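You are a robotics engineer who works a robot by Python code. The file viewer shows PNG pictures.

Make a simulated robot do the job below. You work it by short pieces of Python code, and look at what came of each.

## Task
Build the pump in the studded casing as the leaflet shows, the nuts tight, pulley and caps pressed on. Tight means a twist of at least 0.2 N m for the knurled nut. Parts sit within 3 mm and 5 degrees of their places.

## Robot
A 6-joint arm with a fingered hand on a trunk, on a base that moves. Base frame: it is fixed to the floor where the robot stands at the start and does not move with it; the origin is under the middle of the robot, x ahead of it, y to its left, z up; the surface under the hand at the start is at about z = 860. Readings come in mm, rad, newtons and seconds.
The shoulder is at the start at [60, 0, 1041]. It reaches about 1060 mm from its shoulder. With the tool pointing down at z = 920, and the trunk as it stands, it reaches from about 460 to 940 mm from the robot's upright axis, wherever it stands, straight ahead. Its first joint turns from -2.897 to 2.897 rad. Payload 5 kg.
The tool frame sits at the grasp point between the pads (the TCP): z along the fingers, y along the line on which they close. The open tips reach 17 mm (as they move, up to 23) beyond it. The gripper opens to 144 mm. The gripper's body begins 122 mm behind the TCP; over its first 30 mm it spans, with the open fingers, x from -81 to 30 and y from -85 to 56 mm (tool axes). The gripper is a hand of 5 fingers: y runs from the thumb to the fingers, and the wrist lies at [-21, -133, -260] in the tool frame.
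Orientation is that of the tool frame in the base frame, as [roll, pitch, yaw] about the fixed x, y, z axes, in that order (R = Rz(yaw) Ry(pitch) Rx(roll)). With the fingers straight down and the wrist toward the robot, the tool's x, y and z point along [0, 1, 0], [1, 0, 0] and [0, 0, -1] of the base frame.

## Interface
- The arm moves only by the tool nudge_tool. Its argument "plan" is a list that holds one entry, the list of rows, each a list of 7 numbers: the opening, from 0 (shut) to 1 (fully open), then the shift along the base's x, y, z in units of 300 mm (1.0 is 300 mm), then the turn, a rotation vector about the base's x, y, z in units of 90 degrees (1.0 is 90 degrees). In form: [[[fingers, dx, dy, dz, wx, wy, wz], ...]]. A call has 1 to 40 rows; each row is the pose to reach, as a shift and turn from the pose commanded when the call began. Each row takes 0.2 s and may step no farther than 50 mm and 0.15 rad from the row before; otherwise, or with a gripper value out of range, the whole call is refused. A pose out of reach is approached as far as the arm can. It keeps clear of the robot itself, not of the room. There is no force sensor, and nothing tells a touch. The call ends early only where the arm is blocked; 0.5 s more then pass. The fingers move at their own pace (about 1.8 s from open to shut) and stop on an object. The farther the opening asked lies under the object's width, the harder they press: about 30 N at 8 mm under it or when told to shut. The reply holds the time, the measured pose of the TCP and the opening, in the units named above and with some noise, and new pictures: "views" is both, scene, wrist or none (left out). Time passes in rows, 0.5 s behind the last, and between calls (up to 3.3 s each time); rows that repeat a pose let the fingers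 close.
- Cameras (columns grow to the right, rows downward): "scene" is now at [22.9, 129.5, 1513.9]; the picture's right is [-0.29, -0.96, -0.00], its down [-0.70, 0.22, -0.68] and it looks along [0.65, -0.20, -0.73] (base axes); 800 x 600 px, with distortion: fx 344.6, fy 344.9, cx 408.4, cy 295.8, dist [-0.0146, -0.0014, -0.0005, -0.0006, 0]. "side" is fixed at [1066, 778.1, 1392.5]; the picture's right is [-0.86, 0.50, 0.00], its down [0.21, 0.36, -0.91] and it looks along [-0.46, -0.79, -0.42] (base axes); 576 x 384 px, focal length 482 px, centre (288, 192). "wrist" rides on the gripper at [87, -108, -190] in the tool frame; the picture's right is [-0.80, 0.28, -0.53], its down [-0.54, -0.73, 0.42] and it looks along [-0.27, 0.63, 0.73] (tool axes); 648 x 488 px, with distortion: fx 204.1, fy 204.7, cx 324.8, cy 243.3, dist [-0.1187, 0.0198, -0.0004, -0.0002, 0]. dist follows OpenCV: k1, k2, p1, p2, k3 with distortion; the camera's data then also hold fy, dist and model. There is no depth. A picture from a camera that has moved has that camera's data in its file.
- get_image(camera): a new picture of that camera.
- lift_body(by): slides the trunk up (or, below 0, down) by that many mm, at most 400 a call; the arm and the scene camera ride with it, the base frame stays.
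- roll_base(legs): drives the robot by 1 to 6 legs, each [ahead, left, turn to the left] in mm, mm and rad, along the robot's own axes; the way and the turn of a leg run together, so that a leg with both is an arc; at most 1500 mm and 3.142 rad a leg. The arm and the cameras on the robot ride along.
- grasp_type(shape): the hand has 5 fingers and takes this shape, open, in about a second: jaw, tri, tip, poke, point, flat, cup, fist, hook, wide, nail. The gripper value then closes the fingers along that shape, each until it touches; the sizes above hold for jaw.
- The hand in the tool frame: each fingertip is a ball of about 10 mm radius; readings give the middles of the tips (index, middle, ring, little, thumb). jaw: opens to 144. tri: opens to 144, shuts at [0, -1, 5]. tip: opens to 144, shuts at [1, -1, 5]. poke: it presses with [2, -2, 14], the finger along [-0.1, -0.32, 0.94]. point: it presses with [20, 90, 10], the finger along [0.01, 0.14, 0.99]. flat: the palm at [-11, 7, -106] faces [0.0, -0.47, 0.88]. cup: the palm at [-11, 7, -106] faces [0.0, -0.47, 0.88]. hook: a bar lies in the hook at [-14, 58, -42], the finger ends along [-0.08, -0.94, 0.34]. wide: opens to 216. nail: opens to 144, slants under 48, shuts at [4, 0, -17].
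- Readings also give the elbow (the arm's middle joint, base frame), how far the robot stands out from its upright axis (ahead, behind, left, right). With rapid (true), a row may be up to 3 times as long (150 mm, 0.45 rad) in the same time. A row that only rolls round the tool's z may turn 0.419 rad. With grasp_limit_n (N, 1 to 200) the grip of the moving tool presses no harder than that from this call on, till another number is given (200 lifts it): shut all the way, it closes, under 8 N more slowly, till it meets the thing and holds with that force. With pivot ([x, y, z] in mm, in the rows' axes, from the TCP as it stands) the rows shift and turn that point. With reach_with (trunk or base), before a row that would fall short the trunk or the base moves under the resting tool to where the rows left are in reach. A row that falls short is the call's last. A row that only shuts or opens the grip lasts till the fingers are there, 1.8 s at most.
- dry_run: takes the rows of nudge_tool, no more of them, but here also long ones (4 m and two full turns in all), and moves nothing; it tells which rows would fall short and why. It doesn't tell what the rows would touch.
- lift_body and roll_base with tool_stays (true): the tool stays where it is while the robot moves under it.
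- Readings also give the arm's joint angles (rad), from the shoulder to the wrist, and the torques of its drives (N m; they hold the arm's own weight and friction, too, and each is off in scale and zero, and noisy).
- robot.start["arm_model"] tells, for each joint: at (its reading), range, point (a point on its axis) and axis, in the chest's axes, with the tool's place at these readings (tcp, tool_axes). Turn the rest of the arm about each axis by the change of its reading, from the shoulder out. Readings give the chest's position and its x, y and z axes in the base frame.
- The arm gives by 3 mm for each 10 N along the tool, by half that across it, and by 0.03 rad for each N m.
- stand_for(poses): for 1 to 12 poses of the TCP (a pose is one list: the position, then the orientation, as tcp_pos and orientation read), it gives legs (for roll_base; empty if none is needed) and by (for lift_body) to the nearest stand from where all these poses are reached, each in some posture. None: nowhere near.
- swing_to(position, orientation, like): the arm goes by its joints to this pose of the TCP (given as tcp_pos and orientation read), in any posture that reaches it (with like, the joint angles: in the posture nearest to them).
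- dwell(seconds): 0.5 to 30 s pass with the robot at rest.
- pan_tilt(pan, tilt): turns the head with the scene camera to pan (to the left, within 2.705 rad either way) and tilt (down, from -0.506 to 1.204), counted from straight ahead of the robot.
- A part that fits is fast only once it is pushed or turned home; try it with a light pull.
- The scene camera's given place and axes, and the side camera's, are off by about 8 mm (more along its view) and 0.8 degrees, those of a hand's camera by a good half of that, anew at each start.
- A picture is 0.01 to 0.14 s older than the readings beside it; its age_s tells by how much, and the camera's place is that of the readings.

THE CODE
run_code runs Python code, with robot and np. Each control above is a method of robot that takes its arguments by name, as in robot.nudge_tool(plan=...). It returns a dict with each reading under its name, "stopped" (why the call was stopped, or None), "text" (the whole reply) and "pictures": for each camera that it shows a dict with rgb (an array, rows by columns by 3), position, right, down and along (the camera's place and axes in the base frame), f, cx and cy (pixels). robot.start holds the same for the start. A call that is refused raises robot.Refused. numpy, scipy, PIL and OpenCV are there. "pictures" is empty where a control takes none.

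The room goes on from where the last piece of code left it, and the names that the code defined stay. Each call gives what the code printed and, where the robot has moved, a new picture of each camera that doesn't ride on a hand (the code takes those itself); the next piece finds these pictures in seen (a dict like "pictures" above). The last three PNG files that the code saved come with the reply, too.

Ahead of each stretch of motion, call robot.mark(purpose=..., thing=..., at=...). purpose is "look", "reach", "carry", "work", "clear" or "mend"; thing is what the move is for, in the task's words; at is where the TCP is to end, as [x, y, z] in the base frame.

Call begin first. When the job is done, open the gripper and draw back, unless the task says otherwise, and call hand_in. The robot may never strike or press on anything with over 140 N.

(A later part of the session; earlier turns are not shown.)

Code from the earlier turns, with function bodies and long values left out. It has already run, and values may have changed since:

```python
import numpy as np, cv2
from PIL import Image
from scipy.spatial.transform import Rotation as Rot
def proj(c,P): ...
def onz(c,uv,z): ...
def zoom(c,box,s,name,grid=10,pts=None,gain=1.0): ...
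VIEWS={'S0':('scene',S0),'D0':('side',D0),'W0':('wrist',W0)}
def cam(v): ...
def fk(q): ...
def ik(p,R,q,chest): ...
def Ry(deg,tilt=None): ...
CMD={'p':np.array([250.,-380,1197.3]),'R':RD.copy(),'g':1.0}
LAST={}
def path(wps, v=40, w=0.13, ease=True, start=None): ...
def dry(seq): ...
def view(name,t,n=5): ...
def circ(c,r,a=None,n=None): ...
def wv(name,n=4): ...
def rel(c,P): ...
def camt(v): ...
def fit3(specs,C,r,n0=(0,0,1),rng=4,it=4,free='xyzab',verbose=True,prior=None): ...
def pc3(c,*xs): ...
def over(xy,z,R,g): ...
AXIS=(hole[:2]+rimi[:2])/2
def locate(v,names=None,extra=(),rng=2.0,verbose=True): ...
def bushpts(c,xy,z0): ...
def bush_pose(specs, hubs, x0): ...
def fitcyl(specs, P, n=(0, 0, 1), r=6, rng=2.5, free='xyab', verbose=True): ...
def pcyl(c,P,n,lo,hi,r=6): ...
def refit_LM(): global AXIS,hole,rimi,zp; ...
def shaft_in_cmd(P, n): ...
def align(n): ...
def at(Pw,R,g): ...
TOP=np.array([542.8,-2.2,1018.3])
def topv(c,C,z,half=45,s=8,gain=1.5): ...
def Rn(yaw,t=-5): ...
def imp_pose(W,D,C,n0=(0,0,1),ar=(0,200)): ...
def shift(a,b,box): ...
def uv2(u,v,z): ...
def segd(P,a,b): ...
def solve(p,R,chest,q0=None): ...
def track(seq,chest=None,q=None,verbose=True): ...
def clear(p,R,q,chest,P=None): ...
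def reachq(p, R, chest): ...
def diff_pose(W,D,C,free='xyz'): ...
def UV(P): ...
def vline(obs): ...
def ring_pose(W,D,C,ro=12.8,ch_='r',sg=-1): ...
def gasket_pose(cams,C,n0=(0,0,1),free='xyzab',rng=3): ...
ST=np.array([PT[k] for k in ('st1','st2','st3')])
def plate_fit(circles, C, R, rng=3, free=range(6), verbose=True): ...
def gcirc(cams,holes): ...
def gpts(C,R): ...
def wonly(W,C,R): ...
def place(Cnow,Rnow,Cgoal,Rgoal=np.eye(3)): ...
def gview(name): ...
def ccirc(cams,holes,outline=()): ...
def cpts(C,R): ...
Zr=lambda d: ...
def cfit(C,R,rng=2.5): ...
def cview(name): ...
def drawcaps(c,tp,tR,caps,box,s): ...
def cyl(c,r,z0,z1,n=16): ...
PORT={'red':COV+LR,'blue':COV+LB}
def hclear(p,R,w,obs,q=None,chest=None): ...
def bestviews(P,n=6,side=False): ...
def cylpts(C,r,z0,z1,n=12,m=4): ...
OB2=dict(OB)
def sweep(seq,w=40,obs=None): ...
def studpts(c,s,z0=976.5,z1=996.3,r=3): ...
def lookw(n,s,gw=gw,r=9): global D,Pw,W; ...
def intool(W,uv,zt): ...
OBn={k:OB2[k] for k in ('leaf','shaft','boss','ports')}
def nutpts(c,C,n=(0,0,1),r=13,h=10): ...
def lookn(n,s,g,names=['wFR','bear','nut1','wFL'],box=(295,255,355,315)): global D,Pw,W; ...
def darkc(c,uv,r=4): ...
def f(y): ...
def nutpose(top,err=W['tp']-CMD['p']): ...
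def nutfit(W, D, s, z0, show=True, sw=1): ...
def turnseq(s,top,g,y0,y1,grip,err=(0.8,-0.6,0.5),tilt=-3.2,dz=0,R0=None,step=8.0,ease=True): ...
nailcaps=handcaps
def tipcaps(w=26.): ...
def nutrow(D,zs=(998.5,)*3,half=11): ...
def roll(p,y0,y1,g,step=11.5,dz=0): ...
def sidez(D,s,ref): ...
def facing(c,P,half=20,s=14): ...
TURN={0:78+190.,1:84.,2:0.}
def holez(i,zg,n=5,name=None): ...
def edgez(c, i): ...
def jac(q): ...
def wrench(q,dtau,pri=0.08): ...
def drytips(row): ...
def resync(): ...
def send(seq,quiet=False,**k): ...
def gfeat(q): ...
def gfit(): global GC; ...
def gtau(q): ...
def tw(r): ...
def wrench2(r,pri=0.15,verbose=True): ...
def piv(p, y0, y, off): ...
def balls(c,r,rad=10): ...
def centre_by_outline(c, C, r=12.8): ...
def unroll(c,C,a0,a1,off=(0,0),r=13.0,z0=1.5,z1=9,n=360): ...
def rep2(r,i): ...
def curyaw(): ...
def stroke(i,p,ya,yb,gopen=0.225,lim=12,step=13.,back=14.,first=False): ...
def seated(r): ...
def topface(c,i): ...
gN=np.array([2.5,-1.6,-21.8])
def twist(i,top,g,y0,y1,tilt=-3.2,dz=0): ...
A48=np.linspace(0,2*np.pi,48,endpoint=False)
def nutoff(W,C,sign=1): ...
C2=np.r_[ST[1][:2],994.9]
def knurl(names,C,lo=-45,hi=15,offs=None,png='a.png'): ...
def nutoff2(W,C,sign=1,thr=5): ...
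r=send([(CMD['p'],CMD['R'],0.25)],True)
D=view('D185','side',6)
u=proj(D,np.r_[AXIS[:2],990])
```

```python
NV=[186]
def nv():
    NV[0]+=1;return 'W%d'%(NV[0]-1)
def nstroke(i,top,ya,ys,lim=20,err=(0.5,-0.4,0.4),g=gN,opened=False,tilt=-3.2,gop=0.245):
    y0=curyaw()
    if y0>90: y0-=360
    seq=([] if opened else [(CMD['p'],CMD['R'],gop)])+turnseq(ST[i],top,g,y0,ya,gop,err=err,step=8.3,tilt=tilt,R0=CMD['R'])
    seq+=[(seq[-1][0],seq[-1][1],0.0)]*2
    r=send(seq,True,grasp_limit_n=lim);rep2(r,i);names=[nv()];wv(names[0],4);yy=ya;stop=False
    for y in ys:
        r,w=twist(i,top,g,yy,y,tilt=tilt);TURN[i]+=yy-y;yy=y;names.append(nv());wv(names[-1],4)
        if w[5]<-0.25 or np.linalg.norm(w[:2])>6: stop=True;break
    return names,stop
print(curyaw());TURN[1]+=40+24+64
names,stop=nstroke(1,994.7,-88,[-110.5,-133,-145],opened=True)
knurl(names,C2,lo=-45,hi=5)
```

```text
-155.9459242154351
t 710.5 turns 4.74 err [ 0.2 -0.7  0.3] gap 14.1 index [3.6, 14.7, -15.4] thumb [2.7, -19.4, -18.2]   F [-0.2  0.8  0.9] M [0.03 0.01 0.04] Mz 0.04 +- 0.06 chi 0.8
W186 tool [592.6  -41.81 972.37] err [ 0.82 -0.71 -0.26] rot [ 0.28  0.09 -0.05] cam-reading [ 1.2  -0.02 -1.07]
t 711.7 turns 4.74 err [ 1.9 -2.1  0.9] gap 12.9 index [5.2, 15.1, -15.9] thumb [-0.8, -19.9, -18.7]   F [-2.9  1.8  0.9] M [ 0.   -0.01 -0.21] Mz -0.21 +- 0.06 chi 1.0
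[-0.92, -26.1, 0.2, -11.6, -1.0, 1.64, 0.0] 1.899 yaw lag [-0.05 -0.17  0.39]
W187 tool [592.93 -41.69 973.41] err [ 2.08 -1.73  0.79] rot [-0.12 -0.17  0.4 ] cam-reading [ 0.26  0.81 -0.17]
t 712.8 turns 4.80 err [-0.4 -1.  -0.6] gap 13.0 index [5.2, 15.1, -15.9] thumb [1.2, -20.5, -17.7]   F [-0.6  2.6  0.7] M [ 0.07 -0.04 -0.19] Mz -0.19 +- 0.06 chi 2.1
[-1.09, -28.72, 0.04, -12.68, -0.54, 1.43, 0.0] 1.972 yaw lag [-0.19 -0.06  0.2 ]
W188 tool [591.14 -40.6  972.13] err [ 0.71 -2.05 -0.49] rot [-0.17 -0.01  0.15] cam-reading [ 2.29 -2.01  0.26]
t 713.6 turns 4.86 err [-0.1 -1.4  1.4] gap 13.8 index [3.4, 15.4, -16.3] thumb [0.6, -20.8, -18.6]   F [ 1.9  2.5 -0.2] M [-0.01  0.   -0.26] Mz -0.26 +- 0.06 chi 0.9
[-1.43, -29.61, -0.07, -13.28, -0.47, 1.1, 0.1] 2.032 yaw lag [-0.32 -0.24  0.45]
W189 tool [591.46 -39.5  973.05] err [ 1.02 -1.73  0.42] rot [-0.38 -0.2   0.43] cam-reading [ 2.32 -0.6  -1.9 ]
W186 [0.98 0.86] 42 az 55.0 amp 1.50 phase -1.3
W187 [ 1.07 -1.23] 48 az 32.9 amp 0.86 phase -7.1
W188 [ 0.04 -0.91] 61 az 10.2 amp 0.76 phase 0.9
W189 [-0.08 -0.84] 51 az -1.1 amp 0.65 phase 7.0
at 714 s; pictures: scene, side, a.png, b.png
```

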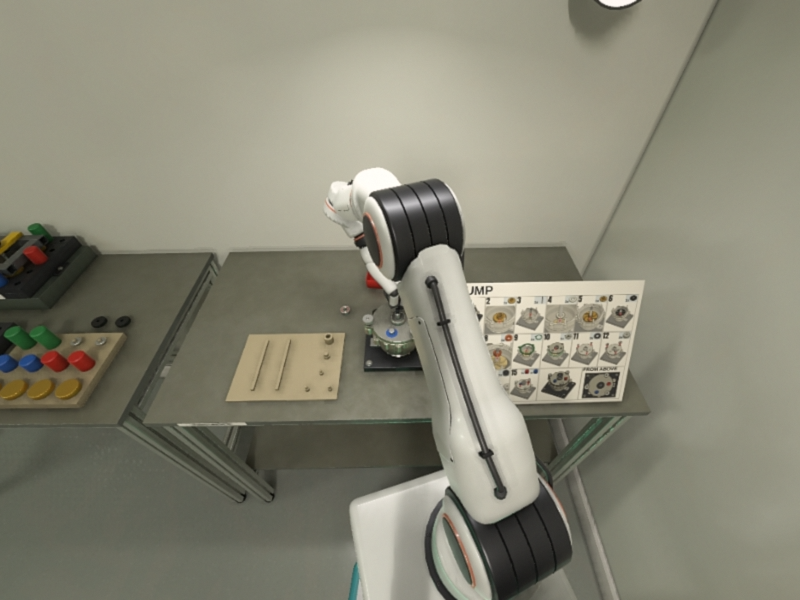

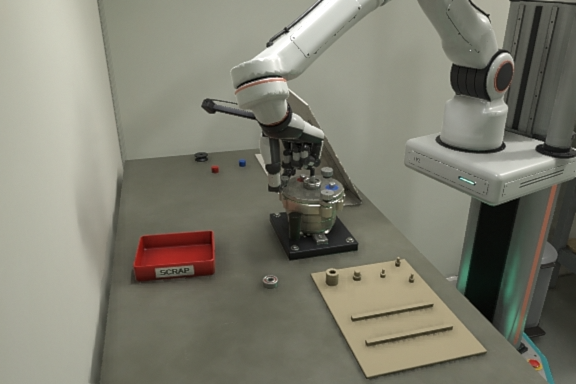

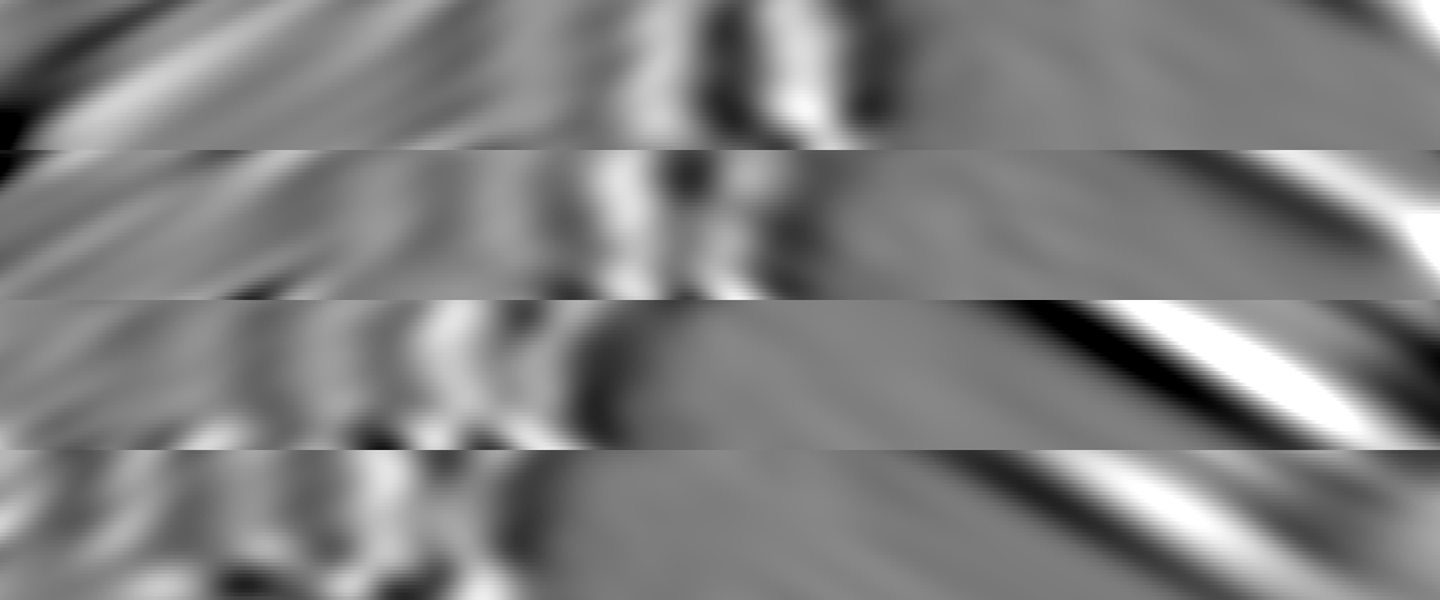

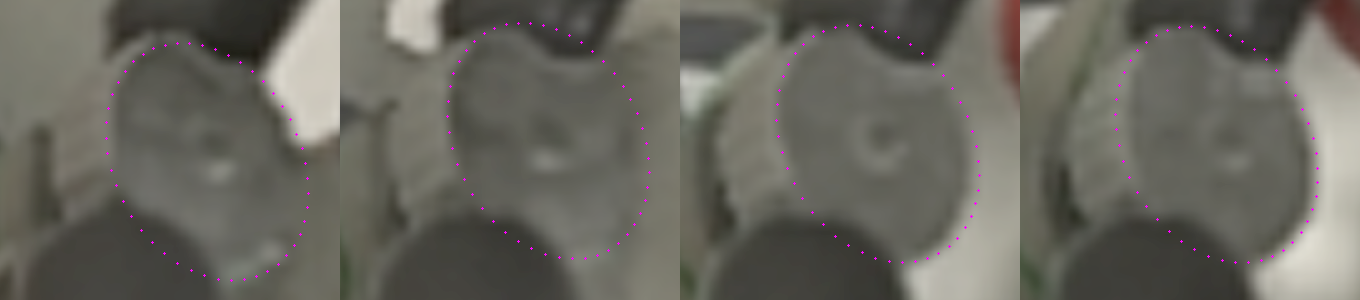

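```python
def nstroke(i,top,ya,ys,lim=20,err=(0.5,-0.4,0.4),g=gN,opened=False,tilt=-3.2,gop=0.245,mstop=-0.36):
    y0=curyaw()
    if y0>90: y0-=360
    seq=([] if opened else [(CMD['p'],CMD['R'],gop)])+turnseq(ST[i],top,g,y0,ya,gop,err=err,step=8.3,tilt=tilt,R0=CMD['R'])
    seq+=[(seq[-1][0],seq[-1][1],0.0)]*2
    r=send(seq,True,grasp_limit_n=lim);rep2(r,i);names=[nv()];wv(names[0],4);yy=ya;stop=False
    for y in ys:
        r,w=twist(i,top,g,yy,y,tilt=tilt);TURN[i]+=yy-y;yy=y;names.append(nv());wv(names[-1],4)
        if w[5]<mstop or np.linalg.norm(w[:2])>6.5: stop=True;break
    return names,stop
names,stop=nstroke(1,994.6,-88,[-110.5,-133,-143],lim=22)
knurl(names,C2,lo=-45,hi=5)
```

```text
t 718.5 turns 4.90 err [-0.4 -0.2  0.3] gap 17.1 index [4.7, 17.1, -16.0] thumb [3.1, -22.2, -18.2]   F [ 1.9 -0.2  0.1] M [-0.01 -0.01  0.07] Mz 0.07 +- 0.06 chi 1.3
W190 tool [592.08 -40.97 971.93] err [ 0.3   0.13 -0.59] rot [ 0.07 -0.17 -0.11] cam-reading [ 1.36  0.66 -1.74]
t 719.6 turns 4.90 err [0.9 0.9 0.4] gap 15.7 index [6.4, 15.1, -15.9] thumb [-0.3, -21.8, -18.1]   F [-1.2  0.3  1.1] M [ 0.05 -0.03 -0.16] Mz -0.16 +- 0.06 chi 0.8
[-0.21, -26.88, -0.26, -12.07, -1.51, 1.18, 0.09] 1.897 yaw lag [-0.1  -0.15  0.56]
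W191 tool [592.44 -39.47 972.5 ] err [ 1.59  0.49 -0.02] rot [-0.08 -0.14  0.47] cam-reading [ 1.28 -0.75 -0.79]
t 720.7 turns 4.96 err [ 1.5 -1.4  0.5] gap 15.7 index [3.6, 15.7, -16.3] thumb [0.1, -23.2, -18.5]   F [-0.4  0.5  0.5] M [-0.14  0.09 -0.32] Mz -0.32 +- 0.06 chi 2.5
[-0.74, -27.99, -0.11, -12.34, -1.34, 1.44, 0.25] 1.972 yaw lag [-0.02 -0.13  0.72]
W192 tool [592.02 -39.98 973.1 ] err [ 1.59 -1.43  0.58] rot [ 0.   -0.12  0.69] cam-reading [0.24 0.03 0.21]
t 721.6 turns 5.02 err [ 1.7 -1.7  0.5] gap 15.7 index [3.6, 15.7, -16.3] thumb [0.1, -23.2, -18.5]   F [ 2.  -1.   0.9] M [ 0.01 -0.02 -0.28] Mz -0.28 +- 0.06 chi 0.6
[0.47, -30.15, 0.37, -13.37, -1.52, 0.78, 0.32] 2.014 yaw lag [-0.31  0.03  0.8 ]
W193 tool [592.45 -39.5  972.86] err [ 2.02 -1.61  0.34] rot [-0.31 -0.    0.82] cam-reading [ 0.69  0.19 -0.28]
W190 [0.45 1.13] 41 az 55.7 amp 1.30 phase 2.8
W191 [0.78 0.49] 46 az 33.8 amp 0.65 phase 5.5
W192 [-0.54 -0.41] 59 az 10.8 amp 0.76 phase -1.8
W193 [-0.4 -0.9] 59 az 1.3 amp 0.68 phase 5.9
at 722 s; pictures: scene, side, a.png, b.png
```

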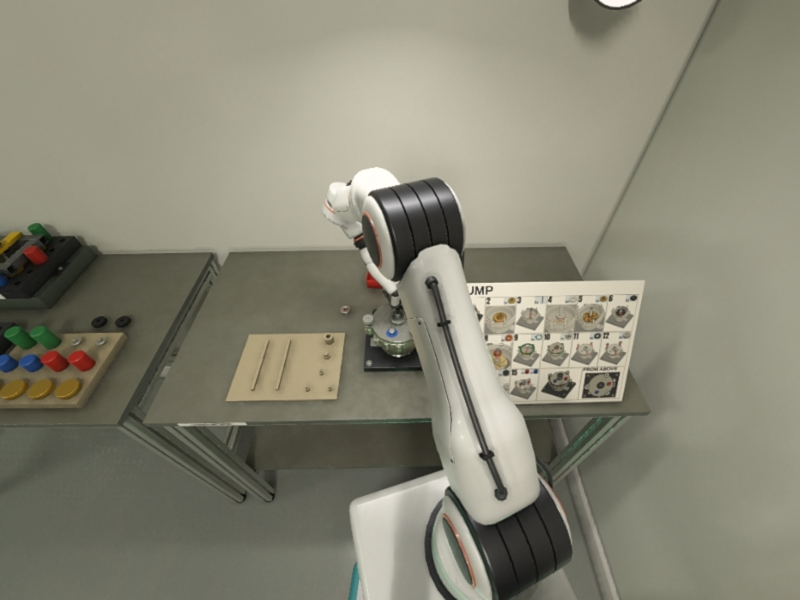

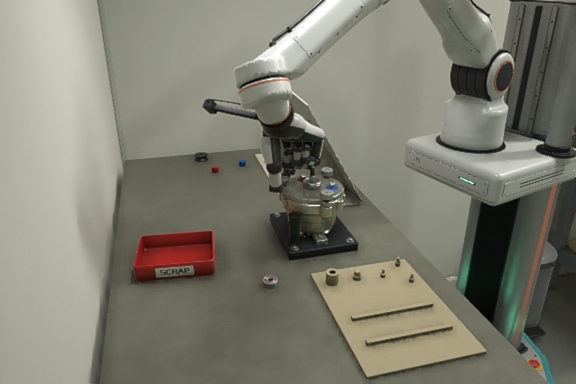

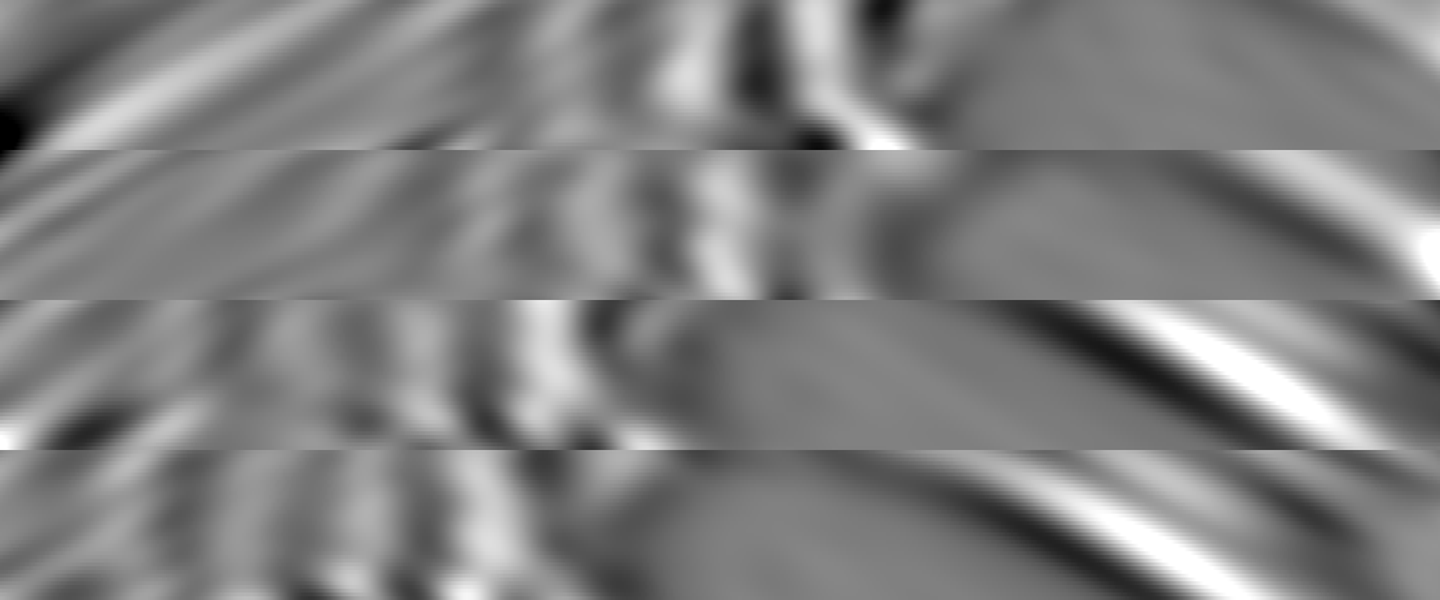

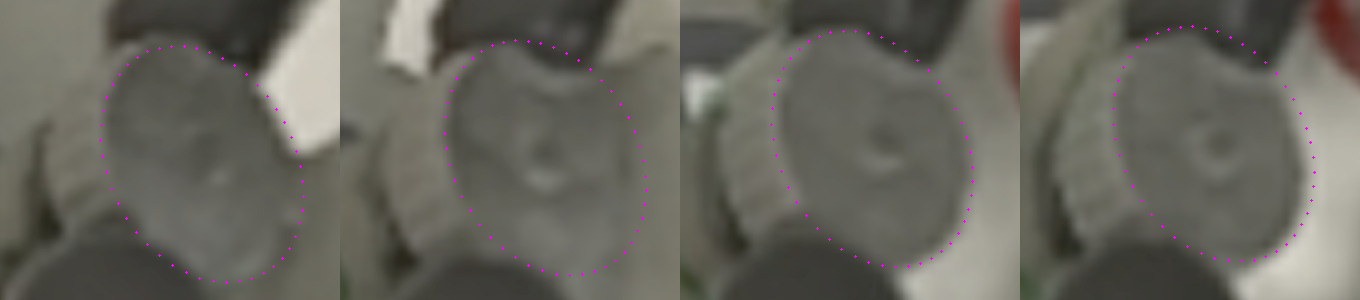

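```python
r=send([(CMD['p'],CMD['R'],0.245)],True);rep2(r,1);print(r['joint torques'])
wv(nv(),4)
D=view('D194','side',6);print([np.round(edgez(D,i),1) for i in range(3)])
print(OBn.keys(), OB2.keys(), OBn is OB2)
for a in nailcaps(36): print(a)
C3=np.r_[ST[2][:2],995.0]
ch=np.array(LAST['chest position']);q=np.array(LAST['joint angles'])
OB3={k:v for k,v in OBn.items()}
for y in list(range(-140,-9,10)):
    R=Rn(y,-3.2);p=at(C3,R,gN);q,e=ik(p,R,q,ch);print(y,hclear(p,R,36,OB3,q,ch),q.round(2),round(e,1))
```

```text
t 723.1 turns 5.05 err [ 0.3 -0.8  0.7] gap 36.0 index [3.0, 28.2, -16.0] thumb [3.0, -28.7, -18.4]   F [-0.1 -0.1  0.1] M [-0.01  0.03  0.02] Mz 0.02 +- 0.06 chi 1.3
[-0.29, -29.06, 0.16, -12.38, -1.23, 1.06, -0.02]
W194 tool [591.84 -39.34 973.08] err [ 1.41 -1.44  0.56] rot [-0.22 -0.    0.29] cam-reading [ 2.27 -1.28 -0.24]
[array([983.4,  23. ,  92. ]), array([983.9,  31. ,  53. ]), array([983.9,  30. ,  73. ])]
dict_keys(['leaf', 'shaft', 'boss', 'ports']) dict_keys(['leaf', 'shaft', 'boss', 'ports', 'cover', 'st1', 'st2', 'st3', 'tray', 'plate', 'casing']) False
((3, -26.75, -17), (3, -55.75, -22), 10.5)
((3, -55.75, -22), (0, -58.85, -68), 13)
((0, -58.85, -68), (-3, -52, -122), 21)
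((3, 22.75, -15), (5, 44.75, -20), 9.5)
((5, 44.75, -20), (9, 63.325, -47), 10.5)
((9, 63.325, -47), (14, 47, -97), 12)
((-12, 48, -102), (-12, 38, -55), 12)
((-12, 38, -55), (-12, 5, -56), 11)
((-12, 5, -56), (-12, -3, -83), 10)
((-41, 46, -103), (-39, 30, -62), 12)
((-35, 30, -62), (-35, 0, -68), 10)
((-70, 36, -110), (-67, 20, -75), 11)
((-67, 20, -75), (-57, -4, -80), 10)
((14, 42, -103), (-2, -55, -158), 20)
((-22, 42, -106), (-22, -55, -160), 22)
((-66, 34, -112), (-50, -55, -160), 20)
((-21, -60, -165), (-21, -90, -204), 34)
((87, -108, -190), (95, -125, -210), 22)
((0, -88, -198), (80, -110, -200), 8)
-140 {'leaf': 8, 'shaft': -3, 'boss': -9, 'ports': 7} [-0.15  0.47  0.    1.83 -0.89  1.78  2.19] 0.0
-130 {'leaf': 1, 'shaft': 6, 'boss': -6, 'ports': -2} [-0.19  0.43  0.    1.89 -0.94  1.7   2.14] 0.0
-120 {'leaf': 2, 'shaft': 16, 'boss': 3, 'ports': -8} [-0.22  0.38  0.    1.96 -0.99  1.61  2.09] 0.0
-110 {'leaf': 9, 'shaft': 25, 'boss': 12, 'ports': -8} [-0.25  0.34  0.    2.04 -1.03  1.51  2.05] 0.0
-100 {'leaf': 17, 'shaft': 33, 'boss': 21, 'ports': -5} [-0.27  0.28  0.    2.11 -1.08  1.4   2.02] 0.0
-90 {'leaf': 12, 'shaft': 39, 'boss': 26, 'ports': 4} [-0.28  0.23  0.    2.19 -1.13  1.29  1.98] 0.0
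-80 {'leaf': 8, 'shaft': 43, 'boss': 31, 'ports': 13} [-0.28  0.17  0.    2.27 -1.19  1.17  1.95] 0.0
-70 {'leaf': 5, 'shaft': 48, 'boss': 35, 'ports': 22} [-0.27  0.11  0.    2.35 -1.25  1.05  1.92] 0.0
-60 {'leaf': 2, 'shaft': 49, 'boss': 36, 'ports': 21} [-0.25  0.05  0.    2.42 -1.32  0.91  1.89] 0.0
-50 {'leaf': 0, 'shaft': 45, 'boss': 32, 'ports': 13} [-0.21 -0.    0.    2.48 -1.39  0.77  1.86] 0.0
-40 {'leaf': -12, 'shaft': 40, 'boss': 27, 'ports': 6} [-0.15 -0.05  0.    2.53 -1.47  0.61  1.83] 0.0
-30 {'leaf': -13, 'shaft': 34, 'boss': 21, 'ports': 0} [-0.08 -0.09  0.    2.57 -1.57  0.43  1.82] 0.0
-20 {'leaf': -14, 'shaft': 25, 'boss': 13, 'ports': -2} [ 0.01 -0.11  0.    2.59 -1.72  0.25  1.86] 0.0
-10 {'leaf': -10, 'shaft': 15, 'boss': 5, 'ports': -1} [ 0.1  -0.11  0.    2.6  -2.37  0.08  2.39] 0.0
at 723 s; pictures: scene, side
```

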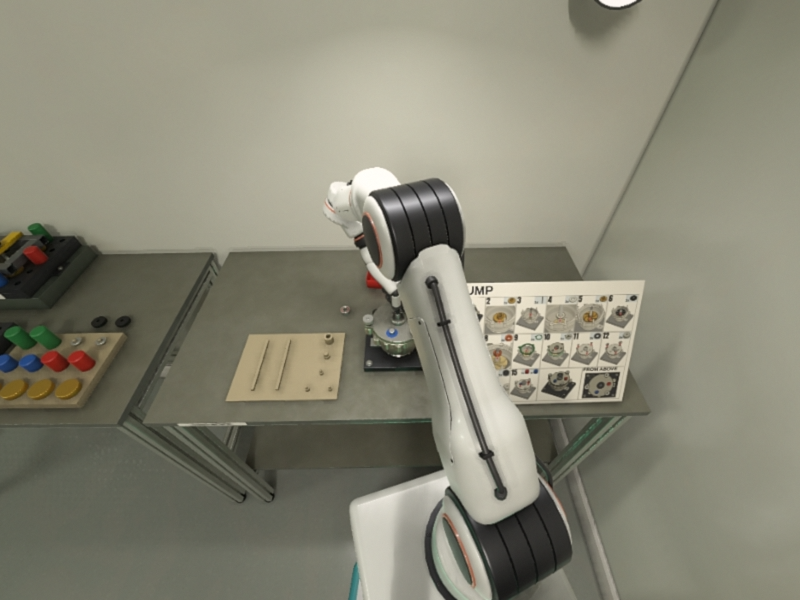

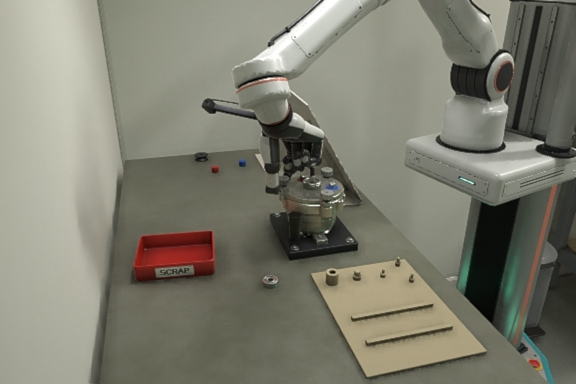

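```python
def capsdraw(c,p,R,w,box,s,caps=None):
    im=zoom(c,box,s,None,gain=1.4)
    for A,B,r_ in (caps or nailcaps)(w):
        for P in (A,B):
            Pw_=p+R@np.array(P,float);u=proj(c,Pw_);d=(Pw_-c['position'])@np.array(c['along']);rad=r_*c['f']/d*s
            cv2.circle(im,(int((u[0]-box[0])*s),int((u[1]-box[1])*s)),int(rad),(255,0,255),1)
        ua=(proj(c,p+R@np.array(A,float))-box[:2])*s;ub=(proj(c,p+R@np.array(B,float))-box[:2])*s
        cv2.line(im,tuple(ua.astype(int)),tuple(ub.astype(int)),(0,255,255),1)
    return im
W=cam('W185');im1=capsdraw(cam('D185'),W['tp'],W['tR'],37,np.array([250,110,340,200]),9)
W=cam('W194');im2=capsdraw(cam('D194'),W['tp'],W['tR'],36,np.array([250,110,340,200]),9)
Image.fromarray(np.hstack([im1,im2])).save('a.png')
Image.fromarray(np.hstack([zoom(cam('D185'),(250,110,340,200),9,None,gain=1.6),zoom(cam('D194'),(250,110,340,200),9,None,gain=1.6)])).save('b.png')
zoom(cam('W185'),(280,200,420,340),7,'c.png',gain=1.5);print(rel(cam('W185'),TOP),rel(cam('W185'),np.r_[PORT['red'][:2],987]) if 'red' in PORT else PORT)
```

```text
[-55.05  33.07 -41.65] [-18.18  51.13  -9.5 ]
at 723 s; pictures: a.png, b.png, c.png
```

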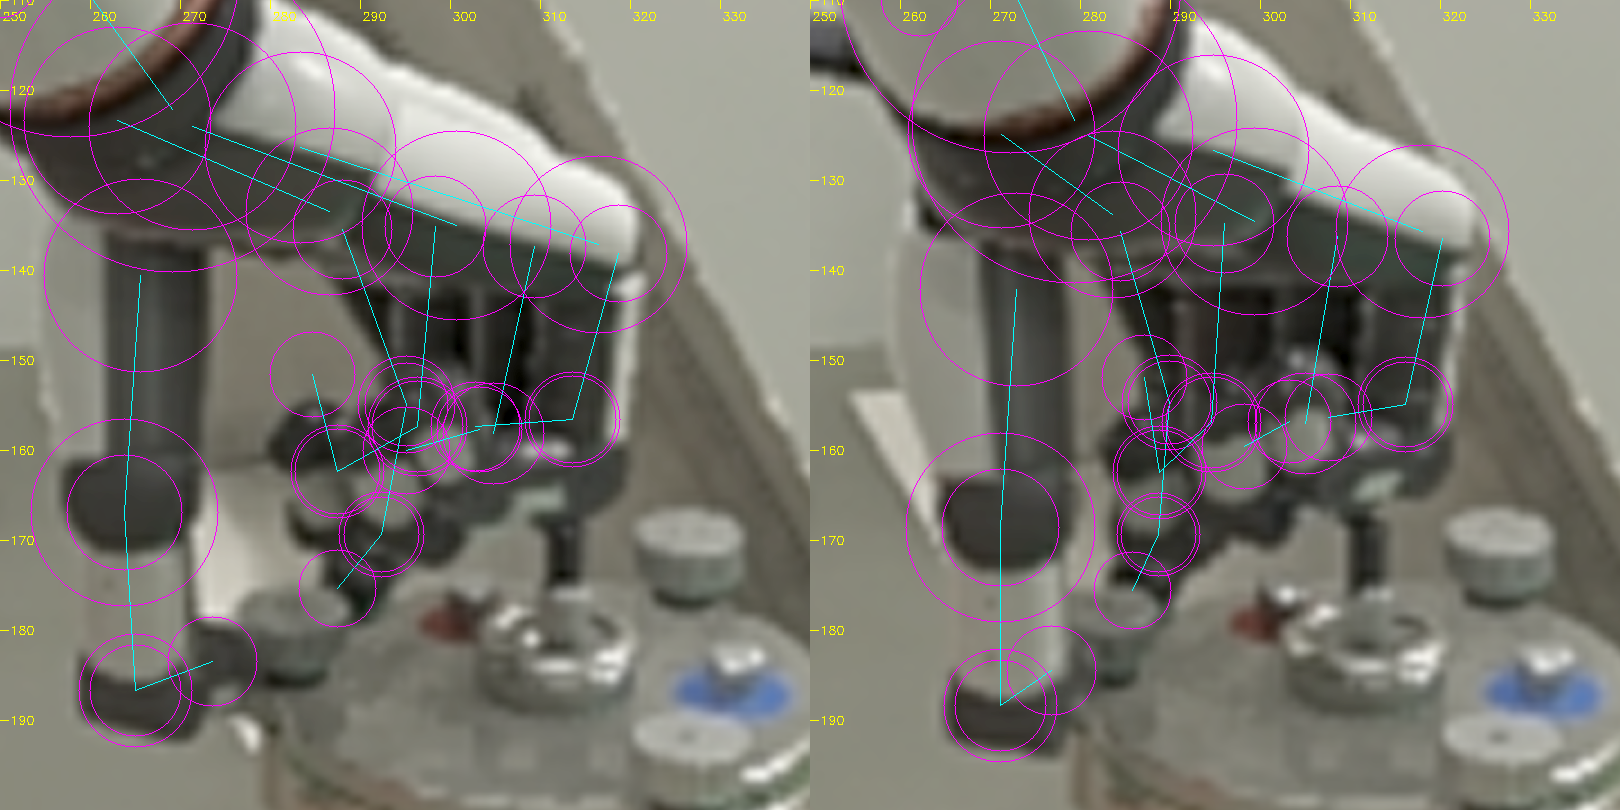

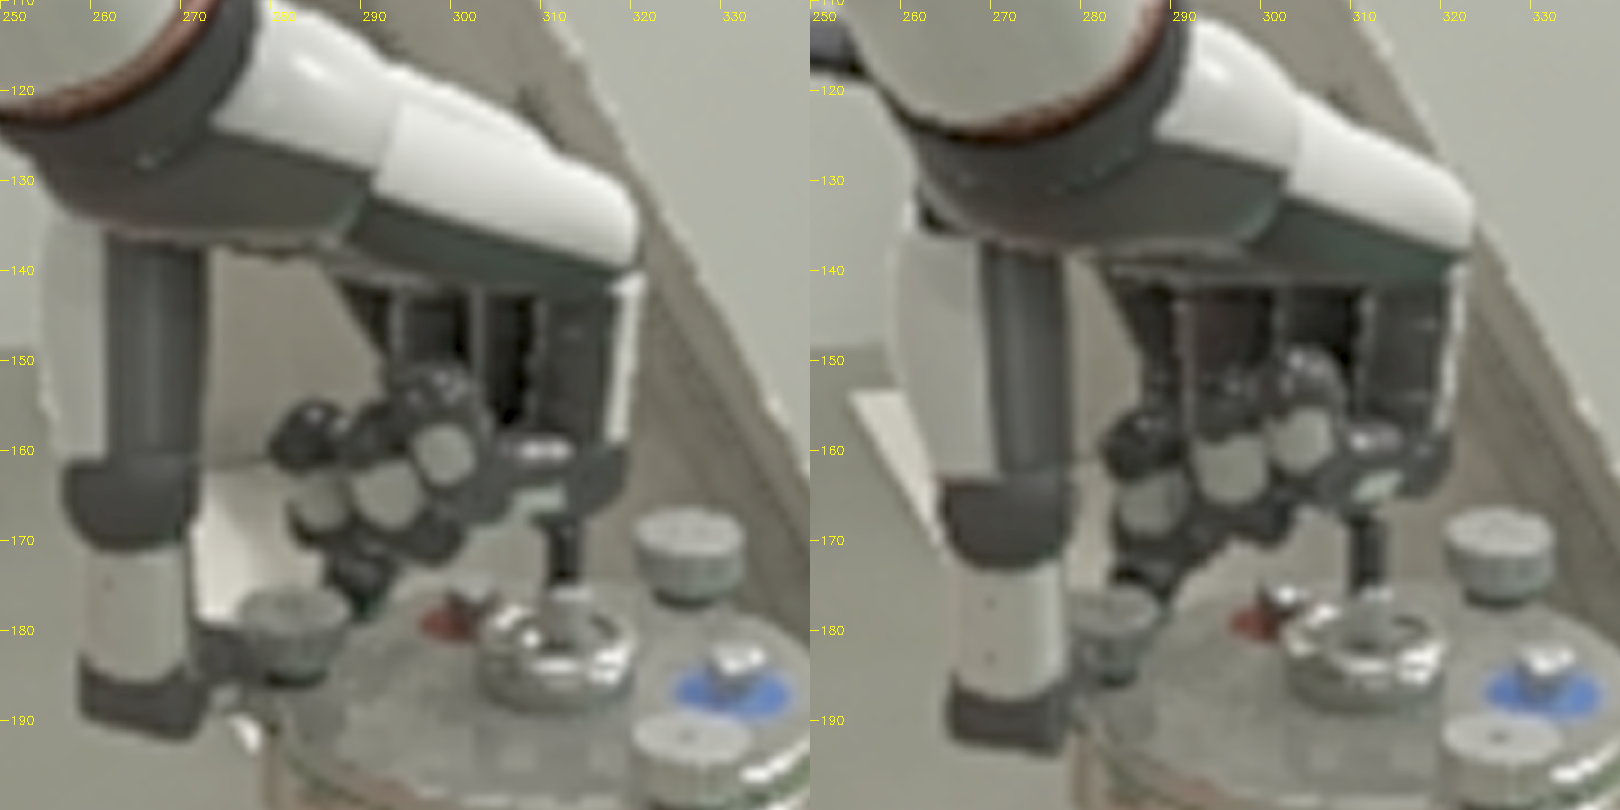

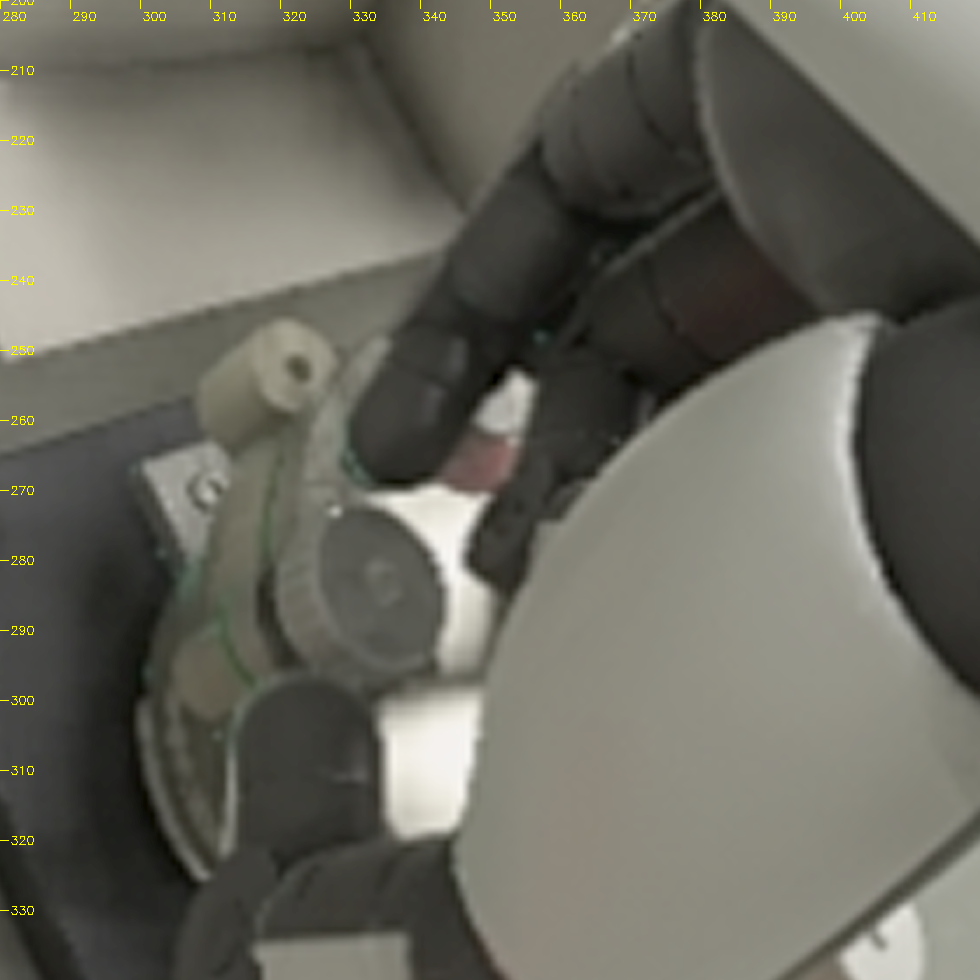

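```python
_nail_old=nailcaps
def nailcaps2(w=26.):
    c=_nail_old(w)
    c[6]=((-12,48,-102),(-12,38,-44),11);c[7]=((-12,38,-44),(-12,5,-45),10);c[8]=((-12,5,-45),(-12,-4,-68),10)
    c[9]=((-41,46,-103),(-39,30,-50),11);c[10]=((-37,30,-50),(-35,0,-54),10);c[11]=((-68,36,-110),(-66,22,-64),10);c[12]=((-66,22,-64),(-55,-4,-68),9.5)
    c[15]=((-66,34,-112),(-50,-55,-160),16)
    return c
handcaps=nailcaps2
def Rl(yaw,lean,t=-3.2): return Ry(yaw)@Rot.from_euler('y',lean,degrees=True).as_matrix()@Rot.from_euler('x',t,degrees=True).as_matrix()
gB=np.array([3.0,-1.6,-17.0])   # middle between the two fingertip centres
def hcl(p,R,w,obs,q,ch):
    caps=[(p+R@np.array(A,float),p+R@np.array(B,float),r) for A,B,r in handcaps(w)]
    pts=fk(q)[2]+ch;caps+=[(pts[3],pts[4],58),(pts[4],pts[5],42),(pts[5],pts[5]+1e-3,62),(pts[5],pts[6],42)]
    o={}
    for k,P in obs.items():
        d=[segd(P,A,B)-r for A,B,r in caps];o[k]=(round(min(d)),int(np.argmin(d)))
    return o
ch=np.array(LAST['chest position'])
for lean in (0,10,-10):
    q=np.array(LAST['joint angles']);print('lean',lean,(Rl(-90,lean)@[0,0,-1]).round(2))
    for y in list(range(-110,-19,10)):
        R=Rl(y,lean);p=at(np.r_[ST[2][:2],990.2],R,gB);q,e=ik(p,R,q,ch);print('  ',y,hcl(p,R,36,OBn,q,ch),hcl(p,R,16,OBn,q,ch)['ports'],q[4:].round(2),round(e,1))
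print((CMD['p']+CMD['R']@gB), np.round(OBn['ports'].max(0),1),np.round(OBn['leaf'].max(0),1))
```

```text
lean 0 [-0.    0.06  1.  ]
   -110 {'leaf': (9, 5), 'shaft': (26, 1), 'boss': (13, 1), 'ports': (-8, 1)} (-4, 1) [-1.03  1.51  2.05] 0.0
   -100 {'leaf': (17, 13), 'shaft': (34, 0), 'boss': (21, 0), 'ports': (-4, 1)} (-1, 1) [-1.08  1.4   2.02] 0.0
   -90 {'leaf': (12, 14), 'shaft': (39, 0), 'boss': (27, 0), 'ports': (4, 1)} (6, 1) [-1.13  1.29  1.99] 0.0
   -80 {'leaf': (8, 14), 'shaft': (44, 0), 'boss': (31, 0), 'ports': (13, 1)} (13, 1) [-1.19  1.17  1.95] 0.0
   -70 {'leaf': (5, 14), 'shaft': (48, 0), 'boss': (35, 0), 'ports': (22, 1)} (21, 1) [-1.25  1.05  1.92] 0.0
   -60 {'leaf': (2, 9), 'shaft': (50, 3), 'boss': (37, 3), 'ports': (21, 4)} (21, 4) [-1.32  0.91  1.89] 0.0
   -50 {'leaf': (0, 11), 'shaft': (45, 3), 'boss': (32, 3), 'ports': (13, 4)} (15, 4) [-1.39  0.77  1.86] 0.0
   -40 {'leaf': (-9, 11), 'shaft': (41, 3), 'boss': (28, 3), 'ports': (6, 4)} (9, 4) [-1.47  0.61  1.83] 0.0
   -30 {'leaf': (-9, 15), 'shaft': (34, 4), 'boss': (21, 4), 'ports': (0, 4)} (6, 4) [-1.57  0.43  1.82] 0.0
   -20 {'leaf': (-10, 15), 'shaft': (26, 4), 'boss': (14, 4), 'ports': (-2, 4)} (4, 4) [-1.72  0.25  1.86] 0.0
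lean 10 [-0.17  0.06  0.98]
   -110 {'leaf': (5, 5), 'shaft': (26, 1), 'boss': (13, 1), 'ports': (-8, 1)} (-4, 1) [-1.09  1.4   2.31] 0.0
   -100 {'leaf': (10, 5), 'shaft': (34, 0), 'boss': (21, 0), 'ports': (-4, 1)} (0, 1) [-1.15  1.28  2.29] 0.0
   -90 {'leaf': (15, 13), 'shaft': (39, 0), 'boss': (26, 0), 'ports': (5, 1)} (6, 1) [-1.22  1.16  2.26] 0.0
   -80 {'leaf': (7, 14), 'shaft': (44, 0), 'boss': (31, 0), 'ports': (14, 1)} (13, 1) [-1.29  1.04  2.24] 0.0
   -70 {'leaf': (0, 14), 'shaft': (48, 0), 'boss': (35, 0), 'ports': (23, 0)} (21, 1) [-1.37  0.9   2.21] 0.0
   -60 {'leaf': (-4, 14), 'shaft': (49, 3), 'boss': (36, 3), 'ports': (22, 4)} (21, 4) [-1.46  0.75  2.19] 0.0
   -50 {'leaf': (-9, 9), 'shaft': (45, 3), 'boss': (32, 3), 'ports': (15, 4)} (16, 4) [-1.57  0.58  2.18] 0.0
   -40 {'leaf': (-9, 12), 'shaft': (41, 3), 'boss': (28, 3), 'ports': (7, 4)} (10, 4) [-1.72  0.4   2.21] 0.0
   -30 {'leaf': (-8, 15), 'shaft': (35, 4), 'boss': (22, 3), 'ports': (1, 4)} (6, 4) [-2.03  0.22  2.39] 0.0
   -20 {'leaf': (-15, 15), 'shaft': (27, 4), 'boss': (15, 4), 'ports': (-1, 4)} (5, 4) [-3.22  0.11  3.43] 0.0
lean -10 [0.17 0.06 0.98]
   -110 {'leaf': (15, 5), 'shaft': (19, 2), 'boss': (12, 1), 'ports': (-8, 1)} (-4, 1) [-1.01  1.65  1.81] 0.0
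   -100 {'leaf': (13, 14), 'shaft': (28, 2), 'boss': (21, 0), 'ports': (-5, 1)} (-1, 1) [-1.05  1.55  1.77] 0.0
   -90 {'leaf': (12, 14), 'shaft': (37, 2), 'boss': (27, 0), 'ports': (4, 1)} (5, 1) [-1.1   1.45  1.74] 0.0
   -80 {'leaf': (12, 14), 'shaft': (44, 0), 'boss': (31, 0), 'ports': (13, 1)} (13, 1) [-1.14  1.33  1.71] 0.0
   -70 {'leaf': (11, 9), 'shaft': (48, 0), 'boss': (36, 0), 'ports': (22, 1)} (20, 1) [-1.2   1.22  1.68] 0.0
   -60 {'leaf': (13, 9), 'shaft': (50, 3), 'boss': (37, 3), 'ports': (20, 4)} (19, 4) [-1.26  1.09  1.66] 0.0
   -50 {'leaf': (4, 11), 'shaft': (45, 3), 'boss': (33, 3), 'ports': (12, 4)} (13, 4) [-1.32  0.96  1.63] 0.0
   -40 {'leaf': (-1, 15), 'shaft': (37, 5), 'boss': (28, 3), 'ports': (5, 4)} (8, 4) [-1.39  0.81  1.61] 0.0
   -30 {'leaf': (0, 15), 'shaft': (29, 5), 'boss': (20, 4), 'ports': (0, 4)} (5, 4) [-1.47  0.66  1.59] 0.0
   -20 {'leaf': (7, 15), 'shaft': (19, 5), 'boss': (13, 4), 'ports': (-2, 4)} (4, 4) [-1.57  0.49  1.58] 0.0
[594.27 -38.76 989.41] [545.8  29.7 987.5] [ 498.8  -73.6 1124. ]
at 723 s; pictures: none, as the robot has not moved
```

```python
for lean in (-14,-18):
    q=np.array(LAST['joint angles']);print('lean',lean,(Rl(-90,lean)@[0,0,-1]).round(2))
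    for y in (-92,-88,-80,-70,-60,-50,-45,-40):
        R=Rl(y,lean);p=at(np.r_[ST[2][:2],990.2],R,gB);q,e=ik(p,R,q,ch);print('  ',y,hcl(p,R,36,OBn,q,ch),hcl(p,R,16,OBn,q,ch)['ports'],q[4:].round(2),round(e,1))
p0=CMD['p'].copy();LEAN=-15
R3=Rl(-46,LEAN);P3=at(np.r_[ST[2][:2],990.0],R3,gB)-np.array([0.6,-0.5,0.4])
s1=path([(p0+[3,0,16],None,0.245),(p0+[8,12,48],Rl(-130,-3),0.245),((548,8,1036),Rl(-90,-10),0.245),(P3+[8,18,48],Rl(-56,LEAN),0.245),(P3+[0,3,24],R3,0.245)])
sweep(s1,36,OBn);dry(s1);print(P3)
```

```text
lean -14 [0.24 0.06 0.97]
   -92 {'leaf': (13, 14), 'shaft': (32, 2), 'boss': (26, 0), 'ports': (2, 1)} (4, 1) [-1.08  1.53  1.65] 0.0
   -88 {'leaf': (14, 14), 'shaft': (36, 2), 'boss': (28, 0), 'ports': (6, 1)} (6, 1) [-1.1   1.49  1.64] 0.0
   -80 {'leaf': (15, 9), 'shaft': (43, 2), 'boss': (31, 0), 'ports': (13, 1)} (12, 1) [-1.14  1.4   1.62] 0.0
   -70 {'leaf': (15, 9), 'shaft': (48, 0), 'boss': (36, 0), 'ports': (22, 1)} (20, 1) [-1.19  1.28  1.59] 0.0
   -60 {'leaf': (14, 15), 'shaft': (48, 13), 'boss': (37, 3), 'ports': (20, 4)} (19, 4) [-1.25  1.16  1.57] 0.0
   -50 {'leaf': (7, 11), 'shaft': (43, 5), 'boss': (33, 3), 'ports': (12, 4)} (13, 4) [-1.31  1.03  1.55] 0.0
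   -45 {'leaf': (5, 11), 'shaft': (39, 5), 'boss': (30, 3), 'ports': (8, 4)} (10, 4) [-1.35  0.97  1.54] 0.0
   -40 {'leaf': (4, 11), 'shaft': (34, 5), 'boss': (27, 3), 'ports': (5, 4)} (8, 4) [-1.38  0.9   1.54] 0.0
lean -18 [0.31 0.06 0.95]
   -92 {'leaf': (15, 14), 'shaft': (30, 2), 'boss': (26, 0), 'ports': (2, 1)} (3, 1) [-1.09  1.6   1.56] 0.0
   -88 {'leaf': (17, 14), 'shaft': (33, 2), 'boss': (28, 0), 'ports': (6, 1)} (6, 1) [-1.11  1.56  1.55] 0.0
   -80 {'leaf': (18, 9), 'shaft': (40, 2), 'boss': (32, 0), 'ports': (13, 1)} (12, 1) [-1.14  1.47  1.53] 0.0
   -70 {'leaf': (19, 9), 'shaft': (48, 0), 'boss': (36, 0), 'ports': (22, 1)} (20, 1) [-1.19  1.36  1.51] 0.0
   -60 {'leaf': (15, 15), 'shaft': (44, 13), 'boss': (37, 3), 'ports': (19, 4)} (18, 4) [-1.25  1.23  1.49] 0.0
   -50 {'leaf': (10, 11), 'shaft': (39, 13), 'boss': (33, 3), 'ports': (12, 4)} (12, 4) [-1.31  1.11  1.48] 0.0
   -45 {'leaf': (8, 11), 'shaft': (36, 5), 'boss': (30, 3), 'ports': (8, 4)} (9, 4) [-1.34  1.04  1.47] 0.0
   -40 {'leaf': (9, 11), 'shaft': (31, 5), 'boss': (27, 3), 'ports': (4, 4)} (7, 4) [-1.38  0.98  1.47] 0.0
16 rows {'leaf': (14, 15), 'shaft': (15, 0), 'boss': (35, 0), 'ports': (23, 0)} q [-0.29  0.06  0.    2.34 -1.3   1.05  1.44] step 0.11
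every row is in reach
fingertips at the last pose, as now bent (base frame): [[508.0, -47.0, 1015.0], [481.0, -22.0, 1067.0], [464.0, -32.0, 1085.0], [453.0, -40.0, 1098.0], [468.0, -6.0, 1014.0]]
[482.79 -35.08 974.07]
at 723 s; pictures: scene, side
```

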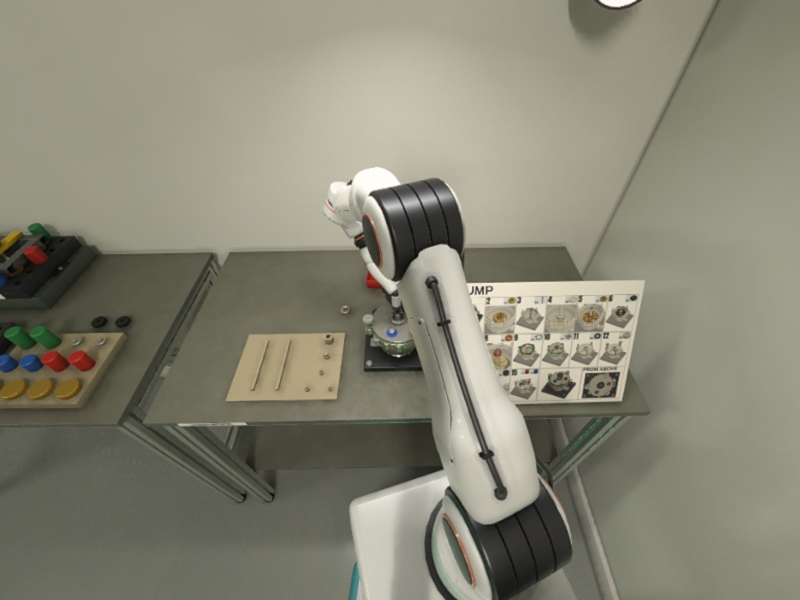

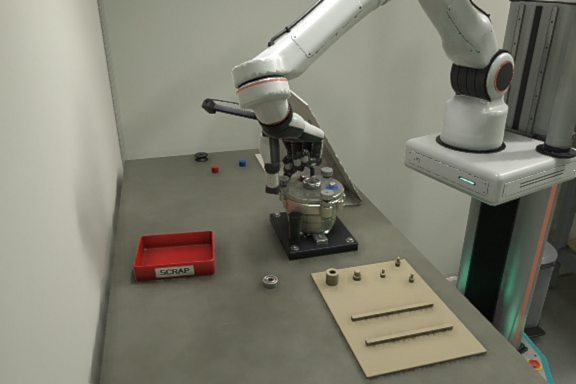

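```python
LEAN=-17;ZB=990.4;E3=np.array([0.6,-0.5,0.4])
R3=Rl(-47,LEAN);P3=at(np.r_[ST[2][:2],ZB],R3,gB)-E3
robot.mark(purpose='reach',thing='knurled nut on stud 3',at=[float(x) for x in P3])
s1=path([(p0+[3,0,16],None,0.245),(p0+[8,12,48],Rl(-130,-3),0.245),((548,8,1036),Rl(-90,-11),0.245),(P3+[8,18,48],Rl(-57,LEAN),0.245),(P3+[0,2,24],R3,0.245)])
sweep(s1,36,OBn)
r=send(s1,True);rep2(r,2)
n=nv();W=wv(n,6);D=view('D'+n[1:],'side',5)
o,k=nutoff2(W,C3,sign=0,thr=8);Pm=onz(W,proj(W,C3)+o,C3[2]);print(o,k,'nut seen at',Pm,'pinch middle',W['tp']+W['tR']@gB)
u=proj(W,C3);zoom(W,(u[0]-40,u[1]-40,u[0]+40,u[1]+40),10,'a.png',gain=1.5,pts=proj(W,circ(C3,13,A48)));Image.fromarray(W['rgb']).resize((1296,976)).save('b.png')
```

```text
16 rows {'leaf': (15, 15), 'shaft': (15, 0), 'boss': (35, 0), 'ports': (23, 0)} q [-0.3   0.08  0.    2.31 -1.3   1.1   1.41] step 0.11
t 727.0 turns 4.33 err [-1.1  0.8  0.9] gap 35.0 index [3.0, 28.2, -16.0] thumb [3.0, -28.7, -18.4]   F [-0.1 -0.4  0.5] M [-0.01  0.05  0.05] Mz 0.05 +- 0.06 chi 5.5
W195 tool [481.8  -32.41 999.25] err [-0.48  0.97  0.52] rot [-0.04  0.03 -0.07] cam-reading [ 1.2   0.37 -0.71]
[0.16 0.3 ] 75 nut seen at [486.46 -28.82 995.  ] pinch middle [ 485.79  -25.22 1014.51]
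at 727 s; pictures: scene, side, a.png, b.png
```

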